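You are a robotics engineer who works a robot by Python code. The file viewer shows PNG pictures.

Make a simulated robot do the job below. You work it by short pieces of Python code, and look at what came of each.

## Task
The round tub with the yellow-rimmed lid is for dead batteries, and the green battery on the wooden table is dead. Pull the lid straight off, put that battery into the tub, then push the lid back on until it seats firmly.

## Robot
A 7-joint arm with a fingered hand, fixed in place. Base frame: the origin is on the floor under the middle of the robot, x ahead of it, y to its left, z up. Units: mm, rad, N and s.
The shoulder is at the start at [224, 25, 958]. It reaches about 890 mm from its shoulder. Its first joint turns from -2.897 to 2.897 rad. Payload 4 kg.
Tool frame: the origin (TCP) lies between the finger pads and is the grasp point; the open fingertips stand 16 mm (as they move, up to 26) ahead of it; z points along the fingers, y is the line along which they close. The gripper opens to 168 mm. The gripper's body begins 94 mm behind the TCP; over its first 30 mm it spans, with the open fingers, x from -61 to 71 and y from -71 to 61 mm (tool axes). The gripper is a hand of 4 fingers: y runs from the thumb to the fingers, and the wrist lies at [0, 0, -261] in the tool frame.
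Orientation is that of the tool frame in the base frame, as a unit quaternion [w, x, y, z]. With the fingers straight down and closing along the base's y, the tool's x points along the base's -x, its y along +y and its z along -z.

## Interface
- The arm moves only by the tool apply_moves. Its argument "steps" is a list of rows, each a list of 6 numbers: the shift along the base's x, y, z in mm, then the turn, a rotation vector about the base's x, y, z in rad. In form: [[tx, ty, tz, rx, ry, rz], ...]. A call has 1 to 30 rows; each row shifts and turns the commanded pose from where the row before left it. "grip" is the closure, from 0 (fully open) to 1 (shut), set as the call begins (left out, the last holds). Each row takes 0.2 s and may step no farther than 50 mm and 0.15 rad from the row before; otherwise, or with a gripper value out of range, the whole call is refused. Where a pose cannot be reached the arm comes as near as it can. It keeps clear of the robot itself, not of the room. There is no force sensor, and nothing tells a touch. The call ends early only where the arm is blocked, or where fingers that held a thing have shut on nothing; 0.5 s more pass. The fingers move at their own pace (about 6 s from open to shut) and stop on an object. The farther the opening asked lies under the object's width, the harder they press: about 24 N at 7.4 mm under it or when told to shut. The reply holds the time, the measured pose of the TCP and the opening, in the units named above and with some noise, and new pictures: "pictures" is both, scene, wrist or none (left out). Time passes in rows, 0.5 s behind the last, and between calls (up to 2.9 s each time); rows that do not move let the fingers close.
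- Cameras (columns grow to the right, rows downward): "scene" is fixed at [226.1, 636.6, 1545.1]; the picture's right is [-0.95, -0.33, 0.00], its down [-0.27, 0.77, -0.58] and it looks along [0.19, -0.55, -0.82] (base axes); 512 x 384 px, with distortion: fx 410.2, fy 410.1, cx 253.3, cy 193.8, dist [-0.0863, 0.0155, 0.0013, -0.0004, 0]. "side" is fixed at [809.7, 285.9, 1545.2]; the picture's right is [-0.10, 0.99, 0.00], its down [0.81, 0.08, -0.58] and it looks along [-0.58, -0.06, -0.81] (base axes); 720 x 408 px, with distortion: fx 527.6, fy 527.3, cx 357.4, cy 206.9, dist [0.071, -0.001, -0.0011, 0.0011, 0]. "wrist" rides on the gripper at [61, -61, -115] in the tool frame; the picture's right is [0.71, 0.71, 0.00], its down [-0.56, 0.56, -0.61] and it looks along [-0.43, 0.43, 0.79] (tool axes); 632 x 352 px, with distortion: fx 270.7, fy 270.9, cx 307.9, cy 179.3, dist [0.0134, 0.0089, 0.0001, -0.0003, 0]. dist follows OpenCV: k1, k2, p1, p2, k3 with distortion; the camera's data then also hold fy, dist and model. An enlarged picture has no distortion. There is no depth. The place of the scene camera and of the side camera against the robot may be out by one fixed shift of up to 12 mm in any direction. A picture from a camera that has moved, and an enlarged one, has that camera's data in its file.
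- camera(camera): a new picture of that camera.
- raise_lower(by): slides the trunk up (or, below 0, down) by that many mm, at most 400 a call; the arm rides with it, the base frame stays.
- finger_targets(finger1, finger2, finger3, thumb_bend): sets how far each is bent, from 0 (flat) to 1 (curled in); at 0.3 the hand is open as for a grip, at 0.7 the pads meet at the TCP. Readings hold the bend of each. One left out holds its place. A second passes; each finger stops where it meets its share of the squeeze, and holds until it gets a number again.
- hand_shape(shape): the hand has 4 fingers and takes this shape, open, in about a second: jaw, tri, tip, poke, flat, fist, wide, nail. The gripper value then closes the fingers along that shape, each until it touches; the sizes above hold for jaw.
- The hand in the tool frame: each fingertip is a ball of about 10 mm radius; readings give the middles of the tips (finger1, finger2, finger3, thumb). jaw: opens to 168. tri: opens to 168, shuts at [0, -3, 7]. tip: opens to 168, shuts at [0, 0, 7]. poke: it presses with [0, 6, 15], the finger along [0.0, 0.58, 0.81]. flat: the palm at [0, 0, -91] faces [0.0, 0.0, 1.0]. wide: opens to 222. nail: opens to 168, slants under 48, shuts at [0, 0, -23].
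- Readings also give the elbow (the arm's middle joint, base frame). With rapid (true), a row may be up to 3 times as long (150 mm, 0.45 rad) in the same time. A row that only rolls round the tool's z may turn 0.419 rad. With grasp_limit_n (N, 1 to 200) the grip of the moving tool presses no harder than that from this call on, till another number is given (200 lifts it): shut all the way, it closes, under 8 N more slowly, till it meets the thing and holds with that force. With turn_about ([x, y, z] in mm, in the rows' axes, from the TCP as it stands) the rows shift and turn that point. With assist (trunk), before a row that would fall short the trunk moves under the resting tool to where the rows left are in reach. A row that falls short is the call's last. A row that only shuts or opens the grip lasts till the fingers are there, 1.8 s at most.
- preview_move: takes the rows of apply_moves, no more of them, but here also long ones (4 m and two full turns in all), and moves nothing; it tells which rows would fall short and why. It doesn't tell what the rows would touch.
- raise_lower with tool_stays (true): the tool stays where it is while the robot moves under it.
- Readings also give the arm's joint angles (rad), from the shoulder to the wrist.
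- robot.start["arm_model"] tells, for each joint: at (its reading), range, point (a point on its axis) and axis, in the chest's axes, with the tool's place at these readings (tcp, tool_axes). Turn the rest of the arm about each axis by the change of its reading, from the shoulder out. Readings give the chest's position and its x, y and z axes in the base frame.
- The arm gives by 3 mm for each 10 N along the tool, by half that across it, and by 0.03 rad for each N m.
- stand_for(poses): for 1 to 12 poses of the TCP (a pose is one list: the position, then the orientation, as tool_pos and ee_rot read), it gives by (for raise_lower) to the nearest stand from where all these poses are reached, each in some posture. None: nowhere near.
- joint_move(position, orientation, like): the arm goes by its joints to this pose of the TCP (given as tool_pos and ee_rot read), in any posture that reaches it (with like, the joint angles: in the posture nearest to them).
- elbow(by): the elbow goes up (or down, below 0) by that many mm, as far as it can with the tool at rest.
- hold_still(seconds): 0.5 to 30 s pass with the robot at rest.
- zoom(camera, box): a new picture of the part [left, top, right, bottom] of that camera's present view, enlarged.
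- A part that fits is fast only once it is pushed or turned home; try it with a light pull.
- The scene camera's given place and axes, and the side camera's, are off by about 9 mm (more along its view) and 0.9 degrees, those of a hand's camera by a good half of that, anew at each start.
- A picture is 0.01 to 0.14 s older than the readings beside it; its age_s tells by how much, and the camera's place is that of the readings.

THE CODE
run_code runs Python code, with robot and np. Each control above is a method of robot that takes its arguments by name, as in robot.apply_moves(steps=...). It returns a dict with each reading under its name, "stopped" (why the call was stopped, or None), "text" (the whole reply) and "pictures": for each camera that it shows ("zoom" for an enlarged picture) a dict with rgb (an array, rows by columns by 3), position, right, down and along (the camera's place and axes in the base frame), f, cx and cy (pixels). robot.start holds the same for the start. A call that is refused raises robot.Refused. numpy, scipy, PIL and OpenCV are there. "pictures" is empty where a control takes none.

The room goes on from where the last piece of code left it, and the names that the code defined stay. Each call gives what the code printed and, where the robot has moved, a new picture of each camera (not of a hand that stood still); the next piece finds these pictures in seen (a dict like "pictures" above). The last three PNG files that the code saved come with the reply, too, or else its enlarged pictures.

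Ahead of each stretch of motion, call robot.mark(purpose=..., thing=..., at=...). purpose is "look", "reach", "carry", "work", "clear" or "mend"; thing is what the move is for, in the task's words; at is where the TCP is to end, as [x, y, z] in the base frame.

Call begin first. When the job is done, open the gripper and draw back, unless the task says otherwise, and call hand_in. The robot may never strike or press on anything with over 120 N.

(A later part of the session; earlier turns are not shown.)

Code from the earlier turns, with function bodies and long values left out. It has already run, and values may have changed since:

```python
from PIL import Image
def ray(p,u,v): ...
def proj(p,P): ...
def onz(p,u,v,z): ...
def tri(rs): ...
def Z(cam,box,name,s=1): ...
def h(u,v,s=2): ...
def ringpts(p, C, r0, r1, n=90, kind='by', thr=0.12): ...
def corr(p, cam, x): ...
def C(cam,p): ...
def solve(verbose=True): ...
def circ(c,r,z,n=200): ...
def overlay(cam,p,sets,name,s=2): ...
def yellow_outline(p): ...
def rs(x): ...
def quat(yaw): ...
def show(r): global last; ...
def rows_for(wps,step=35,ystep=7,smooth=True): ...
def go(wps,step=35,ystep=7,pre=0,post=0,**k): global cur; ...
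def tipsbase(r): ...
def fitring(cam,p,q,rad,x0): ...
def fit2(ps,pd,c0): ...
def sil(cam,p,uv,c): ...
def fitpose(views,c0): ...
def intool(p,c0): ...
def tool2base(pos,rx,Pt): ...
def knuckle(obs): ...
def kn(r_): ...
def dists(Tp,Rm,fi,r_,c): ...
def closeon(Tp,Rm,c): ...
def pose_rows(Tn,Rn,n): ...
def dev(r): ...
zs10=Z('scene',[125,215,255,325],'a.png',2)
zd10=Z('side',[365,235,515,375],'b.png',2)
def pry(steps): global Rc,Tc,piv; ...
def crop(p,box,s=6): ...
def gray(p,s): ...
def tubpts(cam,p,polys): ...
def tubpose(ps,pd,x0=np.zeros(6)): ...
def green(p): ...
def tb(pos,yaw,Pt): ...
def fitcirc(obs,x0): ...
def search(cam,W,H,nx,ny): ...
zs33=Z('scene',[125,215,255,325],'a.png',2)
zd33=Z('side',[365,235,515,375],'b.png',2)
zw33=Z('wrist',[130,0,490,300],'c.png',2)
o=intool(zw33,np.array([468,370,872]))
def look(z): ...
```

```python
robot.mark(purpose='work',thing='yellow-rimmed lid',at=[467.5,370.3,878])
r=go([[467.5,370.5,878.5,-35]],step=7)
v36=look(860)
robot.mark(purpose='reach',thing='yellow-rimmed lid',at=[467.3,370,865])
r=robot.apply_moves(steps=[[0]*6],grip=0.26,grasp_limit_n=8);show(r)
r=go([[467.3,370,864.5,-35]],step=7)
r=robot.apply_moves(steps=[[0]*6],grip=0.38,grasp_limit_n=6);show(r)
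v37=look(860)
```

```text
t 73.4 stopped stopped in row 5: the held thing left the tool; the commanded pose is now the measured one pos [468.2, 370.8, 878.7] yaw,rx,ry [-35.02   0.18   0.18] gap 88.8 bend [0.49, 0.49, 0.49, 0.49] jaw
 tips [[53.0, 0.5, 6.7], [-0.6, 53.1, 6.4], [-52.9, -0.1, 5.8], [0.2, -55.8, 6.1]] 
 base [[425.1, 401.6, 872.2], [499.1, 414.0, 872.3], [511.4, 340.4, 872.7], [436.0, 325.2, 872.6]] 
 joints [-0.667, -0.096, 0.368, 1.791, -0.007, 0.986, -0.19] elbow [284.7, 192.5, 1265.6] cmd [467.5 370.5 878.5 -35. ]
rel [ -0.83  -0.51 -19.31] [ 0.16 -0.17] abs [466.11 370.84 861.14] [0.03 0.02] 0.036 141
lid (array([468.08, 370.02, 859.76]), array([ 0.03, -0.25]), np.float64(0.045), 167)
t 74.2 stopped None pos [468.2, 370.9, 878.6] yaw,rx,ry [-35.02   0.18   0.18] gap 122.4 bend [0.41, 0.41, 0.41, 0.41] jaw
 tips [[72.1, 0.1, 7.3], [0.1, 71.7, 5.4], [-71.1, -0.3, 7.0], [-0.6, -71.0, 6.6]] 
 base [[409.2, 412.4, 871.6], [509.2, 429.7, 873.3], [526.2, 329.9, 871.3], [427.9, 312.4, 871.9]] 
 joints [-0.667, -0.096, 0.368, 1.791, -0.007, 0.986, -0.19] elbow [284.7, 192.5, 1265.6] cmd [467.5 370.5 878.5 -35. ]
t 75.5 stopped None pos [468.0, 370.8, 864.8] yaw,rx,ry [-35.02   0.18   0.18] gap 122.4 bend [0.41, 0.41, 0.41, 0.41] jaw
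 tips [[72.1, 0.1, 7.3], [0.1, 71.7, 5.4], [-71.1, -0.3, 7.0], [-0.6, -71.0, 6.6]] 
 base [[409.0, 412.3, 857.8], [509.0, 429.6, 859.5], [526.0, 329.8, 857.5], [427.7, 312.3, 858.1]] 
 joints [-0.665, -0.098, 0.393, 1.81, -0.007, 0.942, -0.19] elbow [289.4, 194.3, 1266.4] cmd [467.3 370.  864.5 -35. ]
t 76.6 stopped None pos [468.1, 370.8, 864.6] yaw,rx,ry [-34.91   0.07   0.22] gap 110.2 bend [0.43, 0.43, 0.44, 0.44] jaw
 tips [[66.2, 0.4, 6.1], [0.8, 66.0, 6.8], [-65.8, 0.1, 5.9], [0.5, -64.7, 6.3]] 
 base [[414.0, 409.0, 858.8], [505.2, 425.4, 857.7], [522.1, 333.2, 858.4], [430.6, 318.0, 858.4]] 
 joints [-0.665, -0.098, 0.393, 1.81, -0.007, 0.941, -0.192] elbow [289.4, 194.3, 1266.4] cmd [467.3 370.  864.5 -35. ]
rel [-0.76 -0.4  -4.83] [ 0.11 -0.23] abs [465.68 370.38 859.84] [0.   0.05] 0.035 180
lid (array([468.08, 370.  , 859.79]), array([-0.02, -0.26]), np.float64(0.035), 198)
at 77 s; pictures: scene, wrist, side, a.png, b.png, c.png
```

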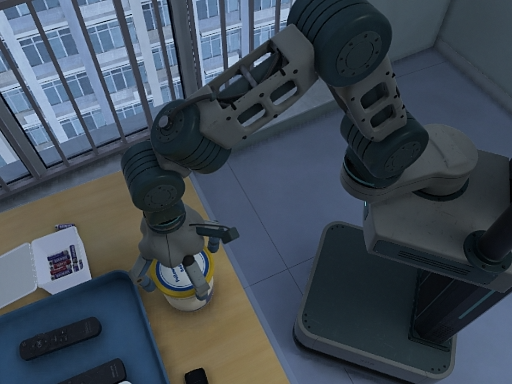

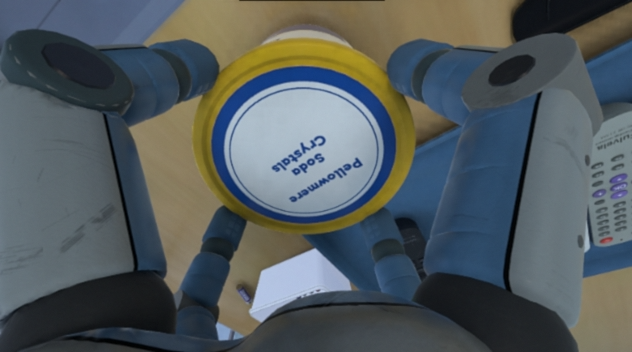

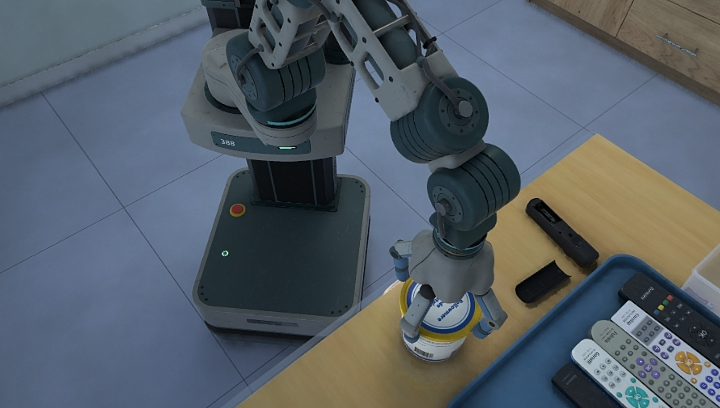

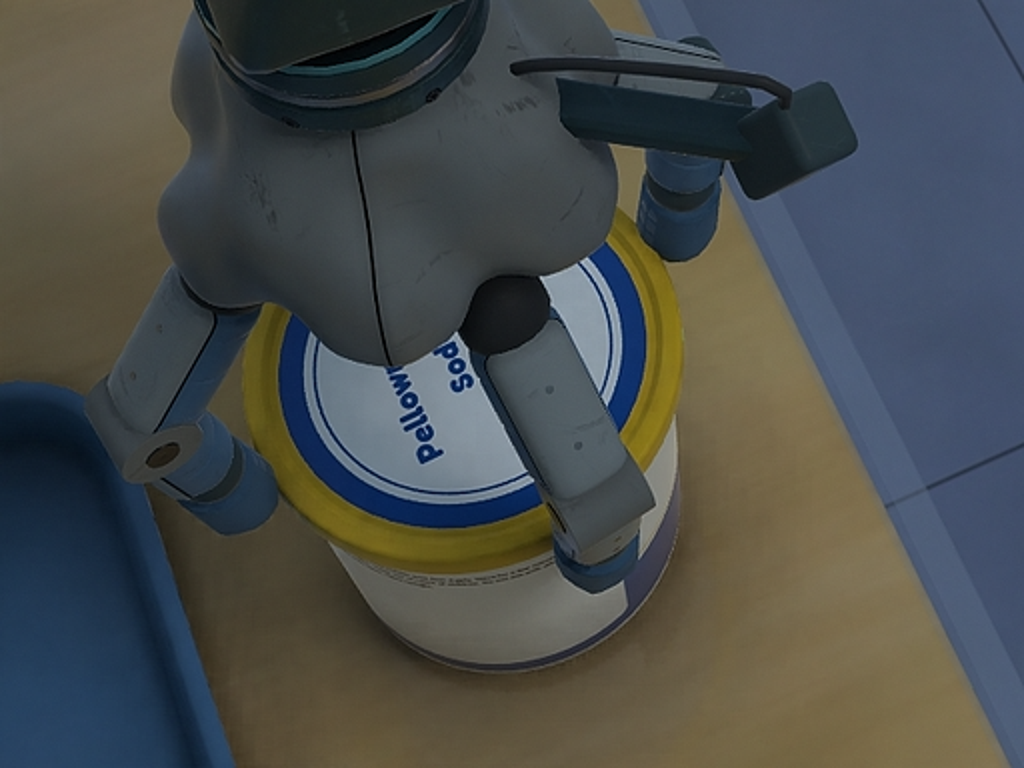

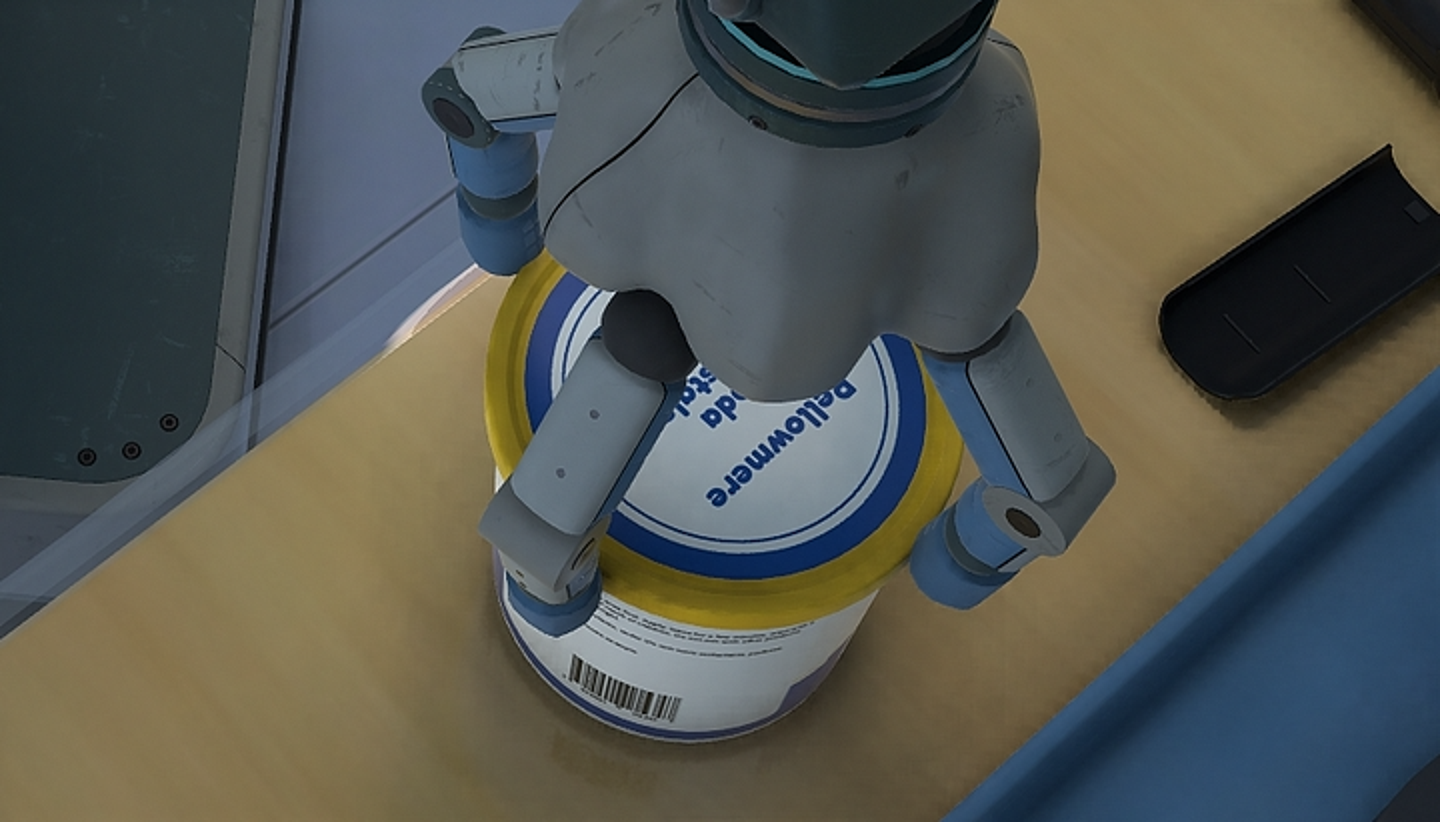

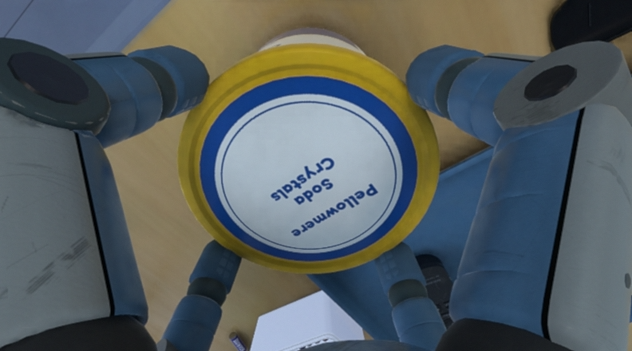

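```python
robot.mark(purpose='work',thing='yellow-rimmed lid',at=[467.3,370,870])
r=go([[467.3,370,870,-35]],step=2.5)
v38=look(864)
TP={'scene':tubpts('scene',zs10,[[(380,575),(500,580),(520,620),(625,575),(660,520),(668,545),(640,610),(560,665),(450,665)]]),
    'side':tubpts('side',zd10,[[(565,655),(700,630),(800,640),(800,700),(640,730),(570,700)]])}
print('tub before',tubpose(v37[0],v37[1],[-1.3,-1.5,0,0,0,0]));print('tub now',tubpose(v38[0],v38[1],[-1.3,-1.5,2,0,0,0]))
```

```text
t 77.7 stopped None pos [469.5, 368.6, 866.5] yaw,rx,ry [-34.91  -0.12   0.4 ] gap 110.3 bend [0.43, 0.43, 0.44, 0.44] jaw
 tips [[66.2, 0.4, 6.1], [0.8, 66.0, 6.8], [-65.3, 0.0, 7.3], [0.5, -64.7, 6.3]] 
 base [[415.4, 406.8, 860.7], [506.6, 423.2, 859.3], [523.0, 331.2, 858.9], [432.0, 315.8, 860.6]] 
 joints [-0.665, -0.098, 0.386, 1.806, -0.007, 0.951, -0.192] elbow [286.9, 194.1, 1266.3] cmd [467.3 370.  870.  -35. ]
rel [-0.8  -0.42 -5.92] [ 0.16 -0.28] abs [466.63 369.66 861.51] [-0.2  -0.02] 0.042 180
lid (array([468.49, 369.5 , 861.46]), array([-0.1 , -0.16]), np.float64(0.037), 199)
tub before (array([468.78, 376.85, 859.18]), array([-4.91,  0.41, -1.1 ]), np.float64(0.15085536618737996))
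tub now (array([469.19, 374.69, 860.97]), array([-3.81,  0.46, -1.15]), np.float64(0.14636445290383054))
at 78 s; pictures: scene, wrist, side, a.png, b.png, c.png
```

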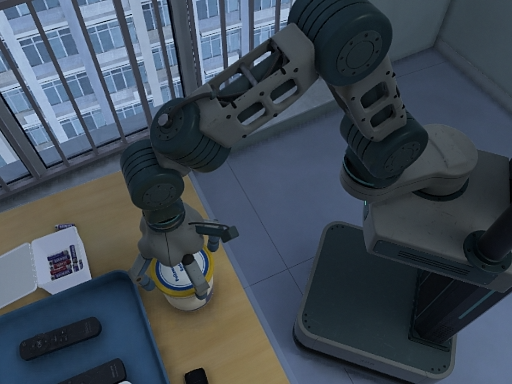

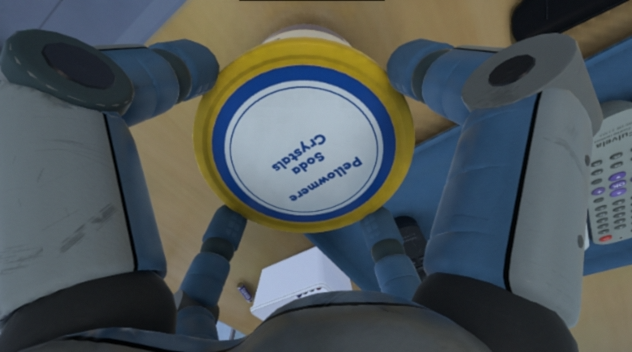

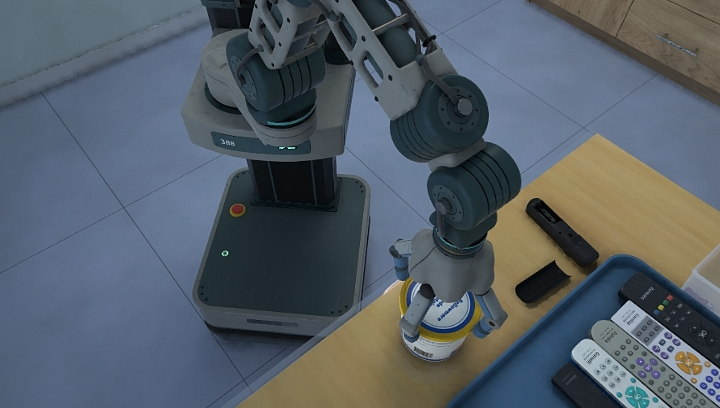

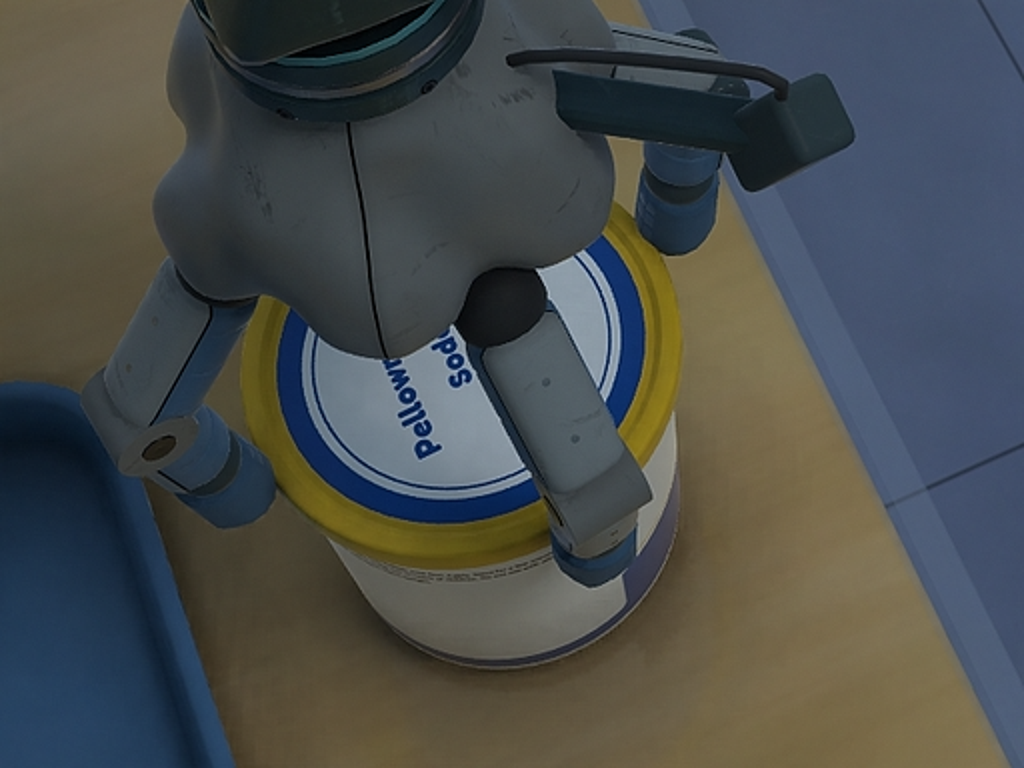

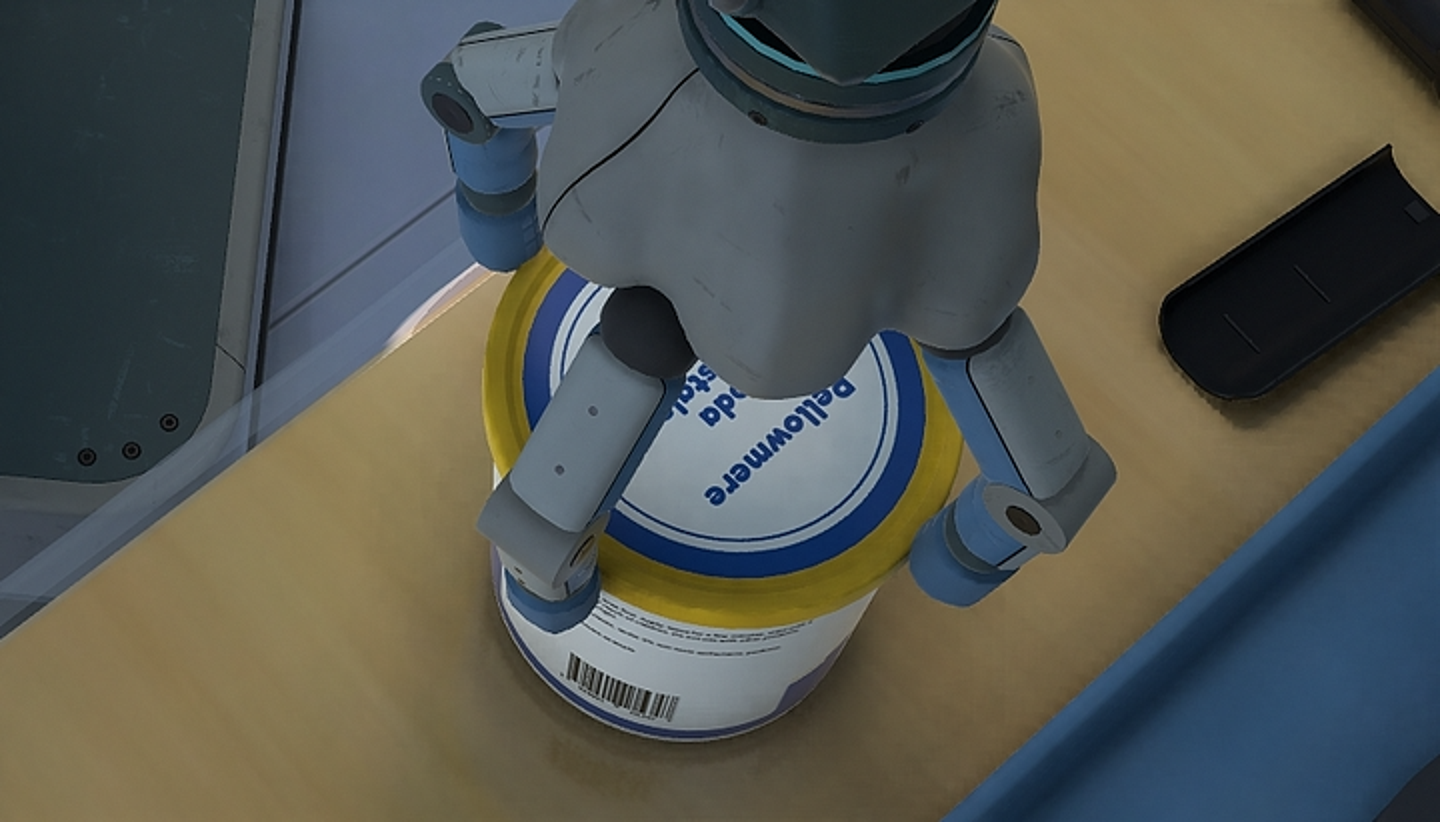

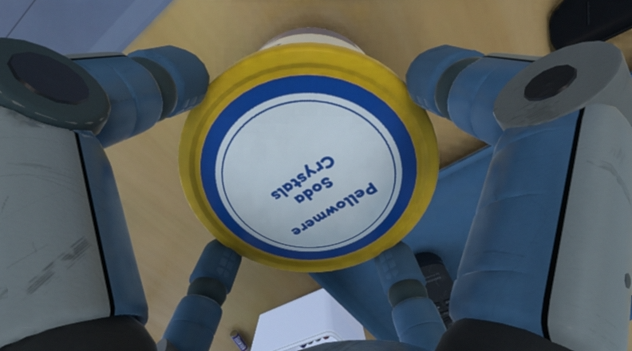

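```python
robot.mark(purpose='work',thing='yellow-rimmed lid',at=[467.3,370,864.5])
r=go([[467.3,370,864.5,-35]],step=4)
robot.mark(purpose='clear',thing='tub',at=[400,230,1050])
r=robot.apply_moves(steps=[[0]*6],grip=0.0,grasp_limit_n=200);show(r)
r=go([[467.3,370,940,-35],[400,230,1050,15]],step=35,ystep=8)
ps=Z('scene',[125,215,255,325],'a.png',2);pd=Z('side',[365,235,515,375],'b.png',2)
print('lid',fitpose([('scene',ps),('side',pd)],np.array([468.2,370,860])))
TP={'scene':tubpts('scene',zs10,[[(440,585),(520,570),(595,527),(640,500),(668,530),(640,610),(560,665),(450,665)]]),
    'side':tubpts('side',zd10,[[(505,520),(520,515),(560,570),(640,620),(640,725),(570,700),(510,620)]])}
print('tub',tubpose(ps,pd,[-1.3,-1.5,0,0,0,0]))
for cam,W,H in(('scene',512,384),('side',720,408),('wrist',632,352)):
    hits,im=search(cam,W,H,4,4);print(cam,hits)
Image.fromarray((255*(im/255.)**0.7).astype(np.uint8)).resize((1600,int(1600*H/W)),Image.LANCZOS).save('c.png')
```

```text
t 78.5 stopped None pos [469.1, 370.1, 865.5] yaw,rx,ry [-34.91  -0.01   0.36] gap 110.3 bend [0.43, 0.43, 0.44, 0.44] jaw
 tips [[66.2, 0.4, 6.1], [0.8, 66.0, 6.8], [-65.3, 0.0, 7.3], [0.5, -64.7, 6.3]] 
 base [[415.0, 408.3, 859.7], [506.2, 424.7, 858.5], [522.6, 332.7, 857.9], [431.6, 317.3, 859.4]] 
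 joints [-0.665, -0.099, 0.393, 1.81, -0.007, 0.942, -0.192] elbow [288.7, 197.1, 1264.7] cmd [467.3 370.  864.5 -35. ]
t 79.7 stopped None pos [467.6, 370.5, 863.6] yaw,rx,ry [-34.91  -0.01   0.36] gap 167.3 bend [0.3, 0.3, 0.3, 0.3] jaw
 tips [[93.0, 0.3, 5.0], [-0.3, 93.5, 6.3], [-93.4, 0.1, 7.6], [-0.1, -93.2, 6.8]] 
 base [[391.5, 424.0, 859.1], [521.3, 447.0, 857.0], [544.2, 317.1, 855.5], [414.3, 294.0, 857.1]] 
 joints [-0.663, -0.099, 0.389, 1.815, -0.007, 0.941, -0.192] elbow [289.1, 195.6, 1265.1] cmd [467.3 370.  864.5 -35. ]
t 82.2 stopped None pos [401.0, 228.7, 1050.2] yaw,rx,ry [14.95 -0.23 -0.03] gap 167.8 bend [0.3, 0.3, 0.3, 0.3] jaw
 tips [[94.6, 0.0, 5.8], [0.4, 93.0, 6.4], [-93.4, 0.1, 7.6], [-0.1, -93.2, 6.8]] 
 base [[309.6, 204.3, 1044.4], [376.6, 318.4, 1043.4], [491.2, 252.9, 1042.6], [425.1, 138.7, 1043.8]] 
 joints [-0.4, -0.337, -0.279, 1.932, 0.049, 1.491, -1.141] elbow [184.2, 41.0, 1295.3] cmd [ 400.  230. 1050.   15.]
lid (array([468.14, 369.58, 859.69]), array([ 0.09, -0.11]), np.float64(0.035), 360)
tub (array([468.1 , 369.51, 859.76]), array([ 0.05, -0.05, -0.99]), np.float64(0.03831983648007563))
scene [([363.0, 184.0], 4)]
side [([224.0, 252.0], 41), ([225.0, 254.0], 80), ([226.0, 256.0], 126), ([665.0, 302.0], 364)]
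wrist [([421.0, 251.0], 73)]
at 82 s; pictures: scene, wrist, side, a.png, b.png, c.png
```

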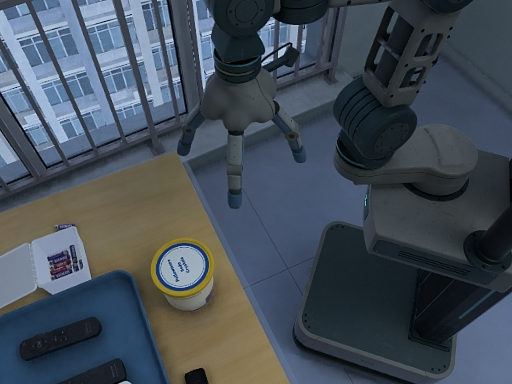

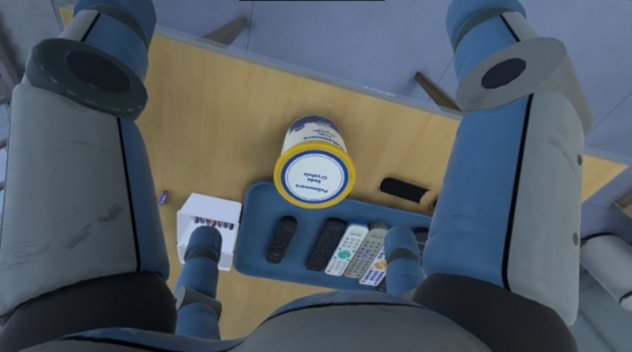

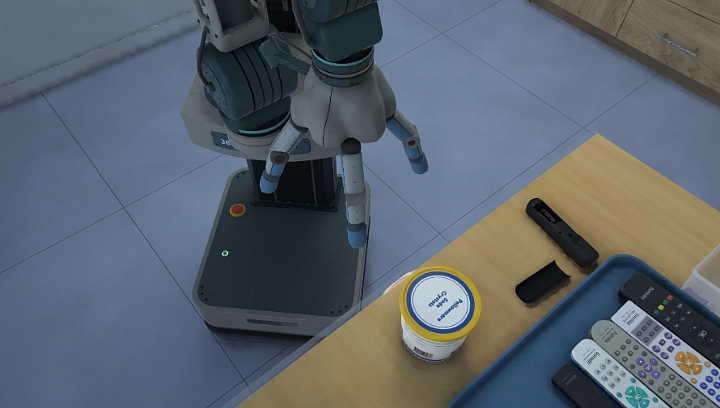

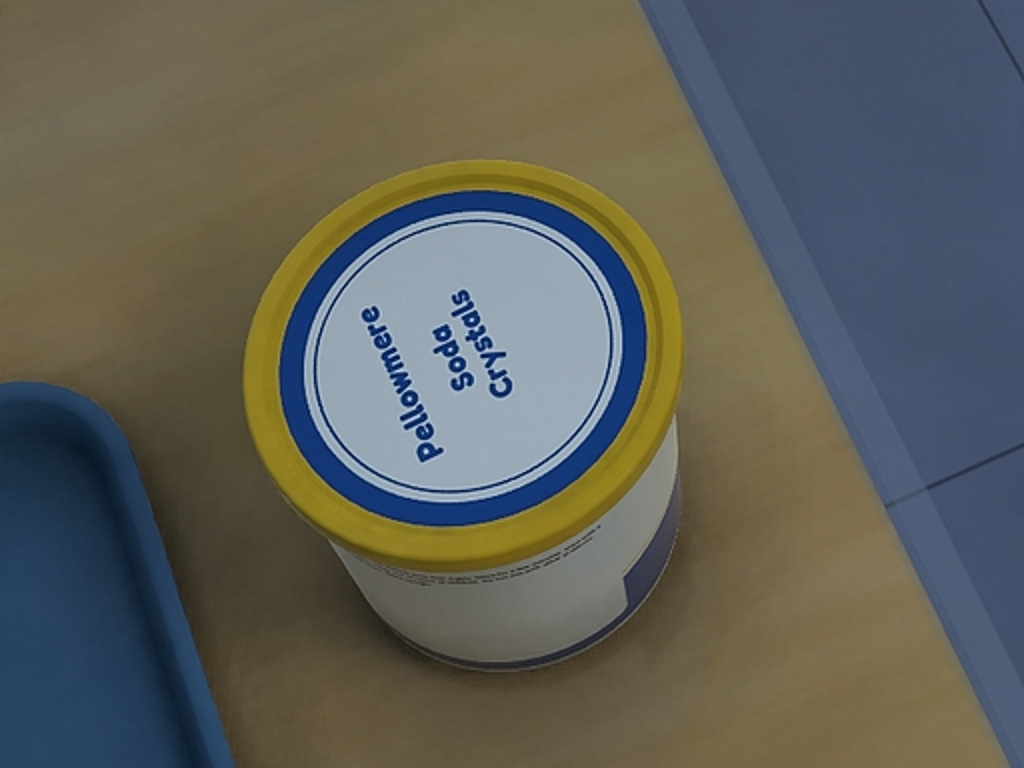

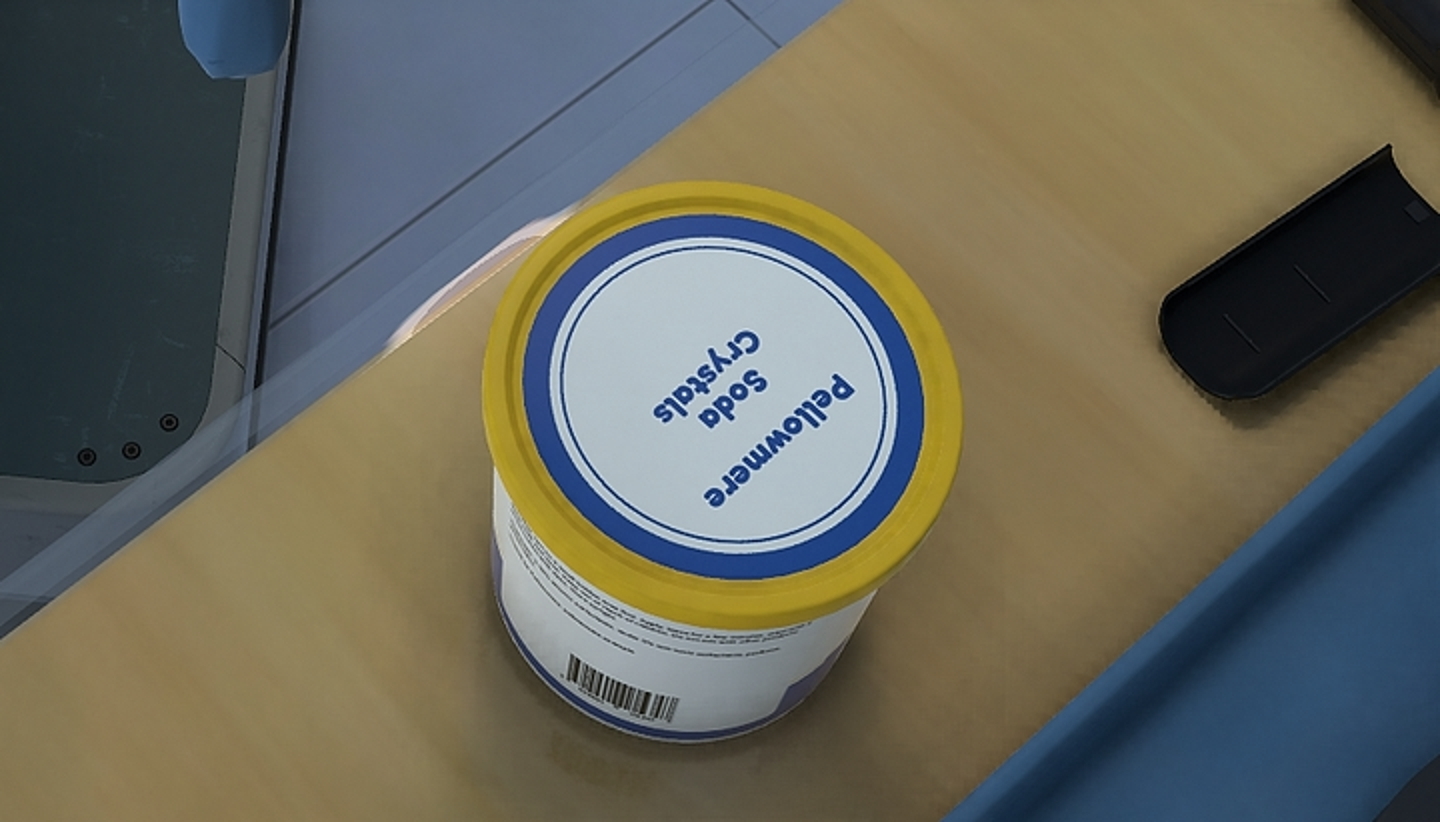

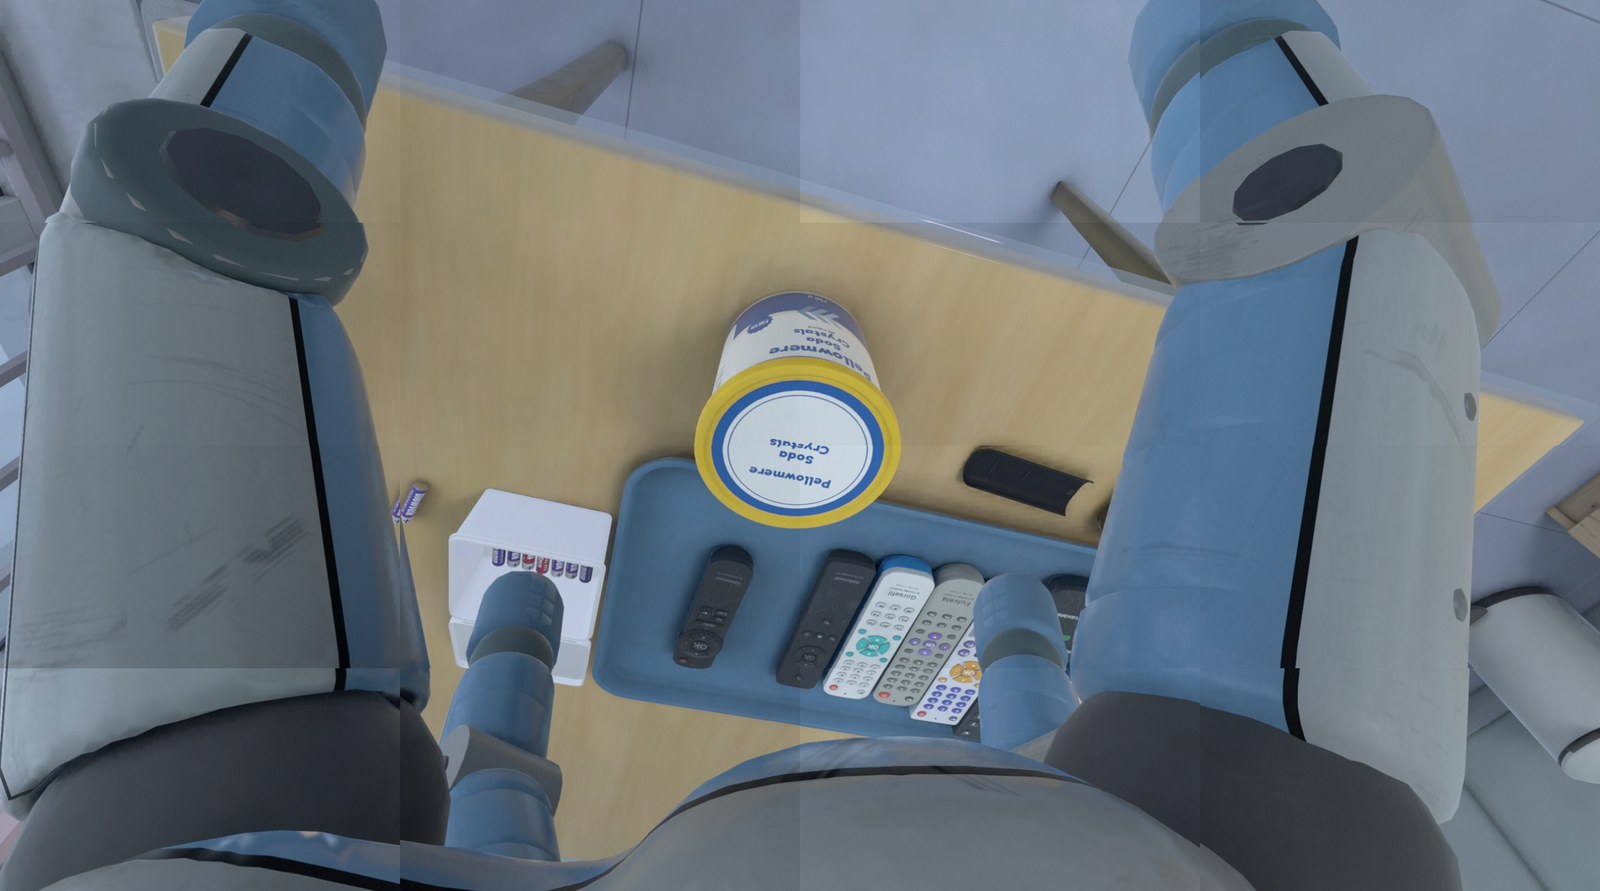

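Request:
hand_in()

```text
Handed in.
```

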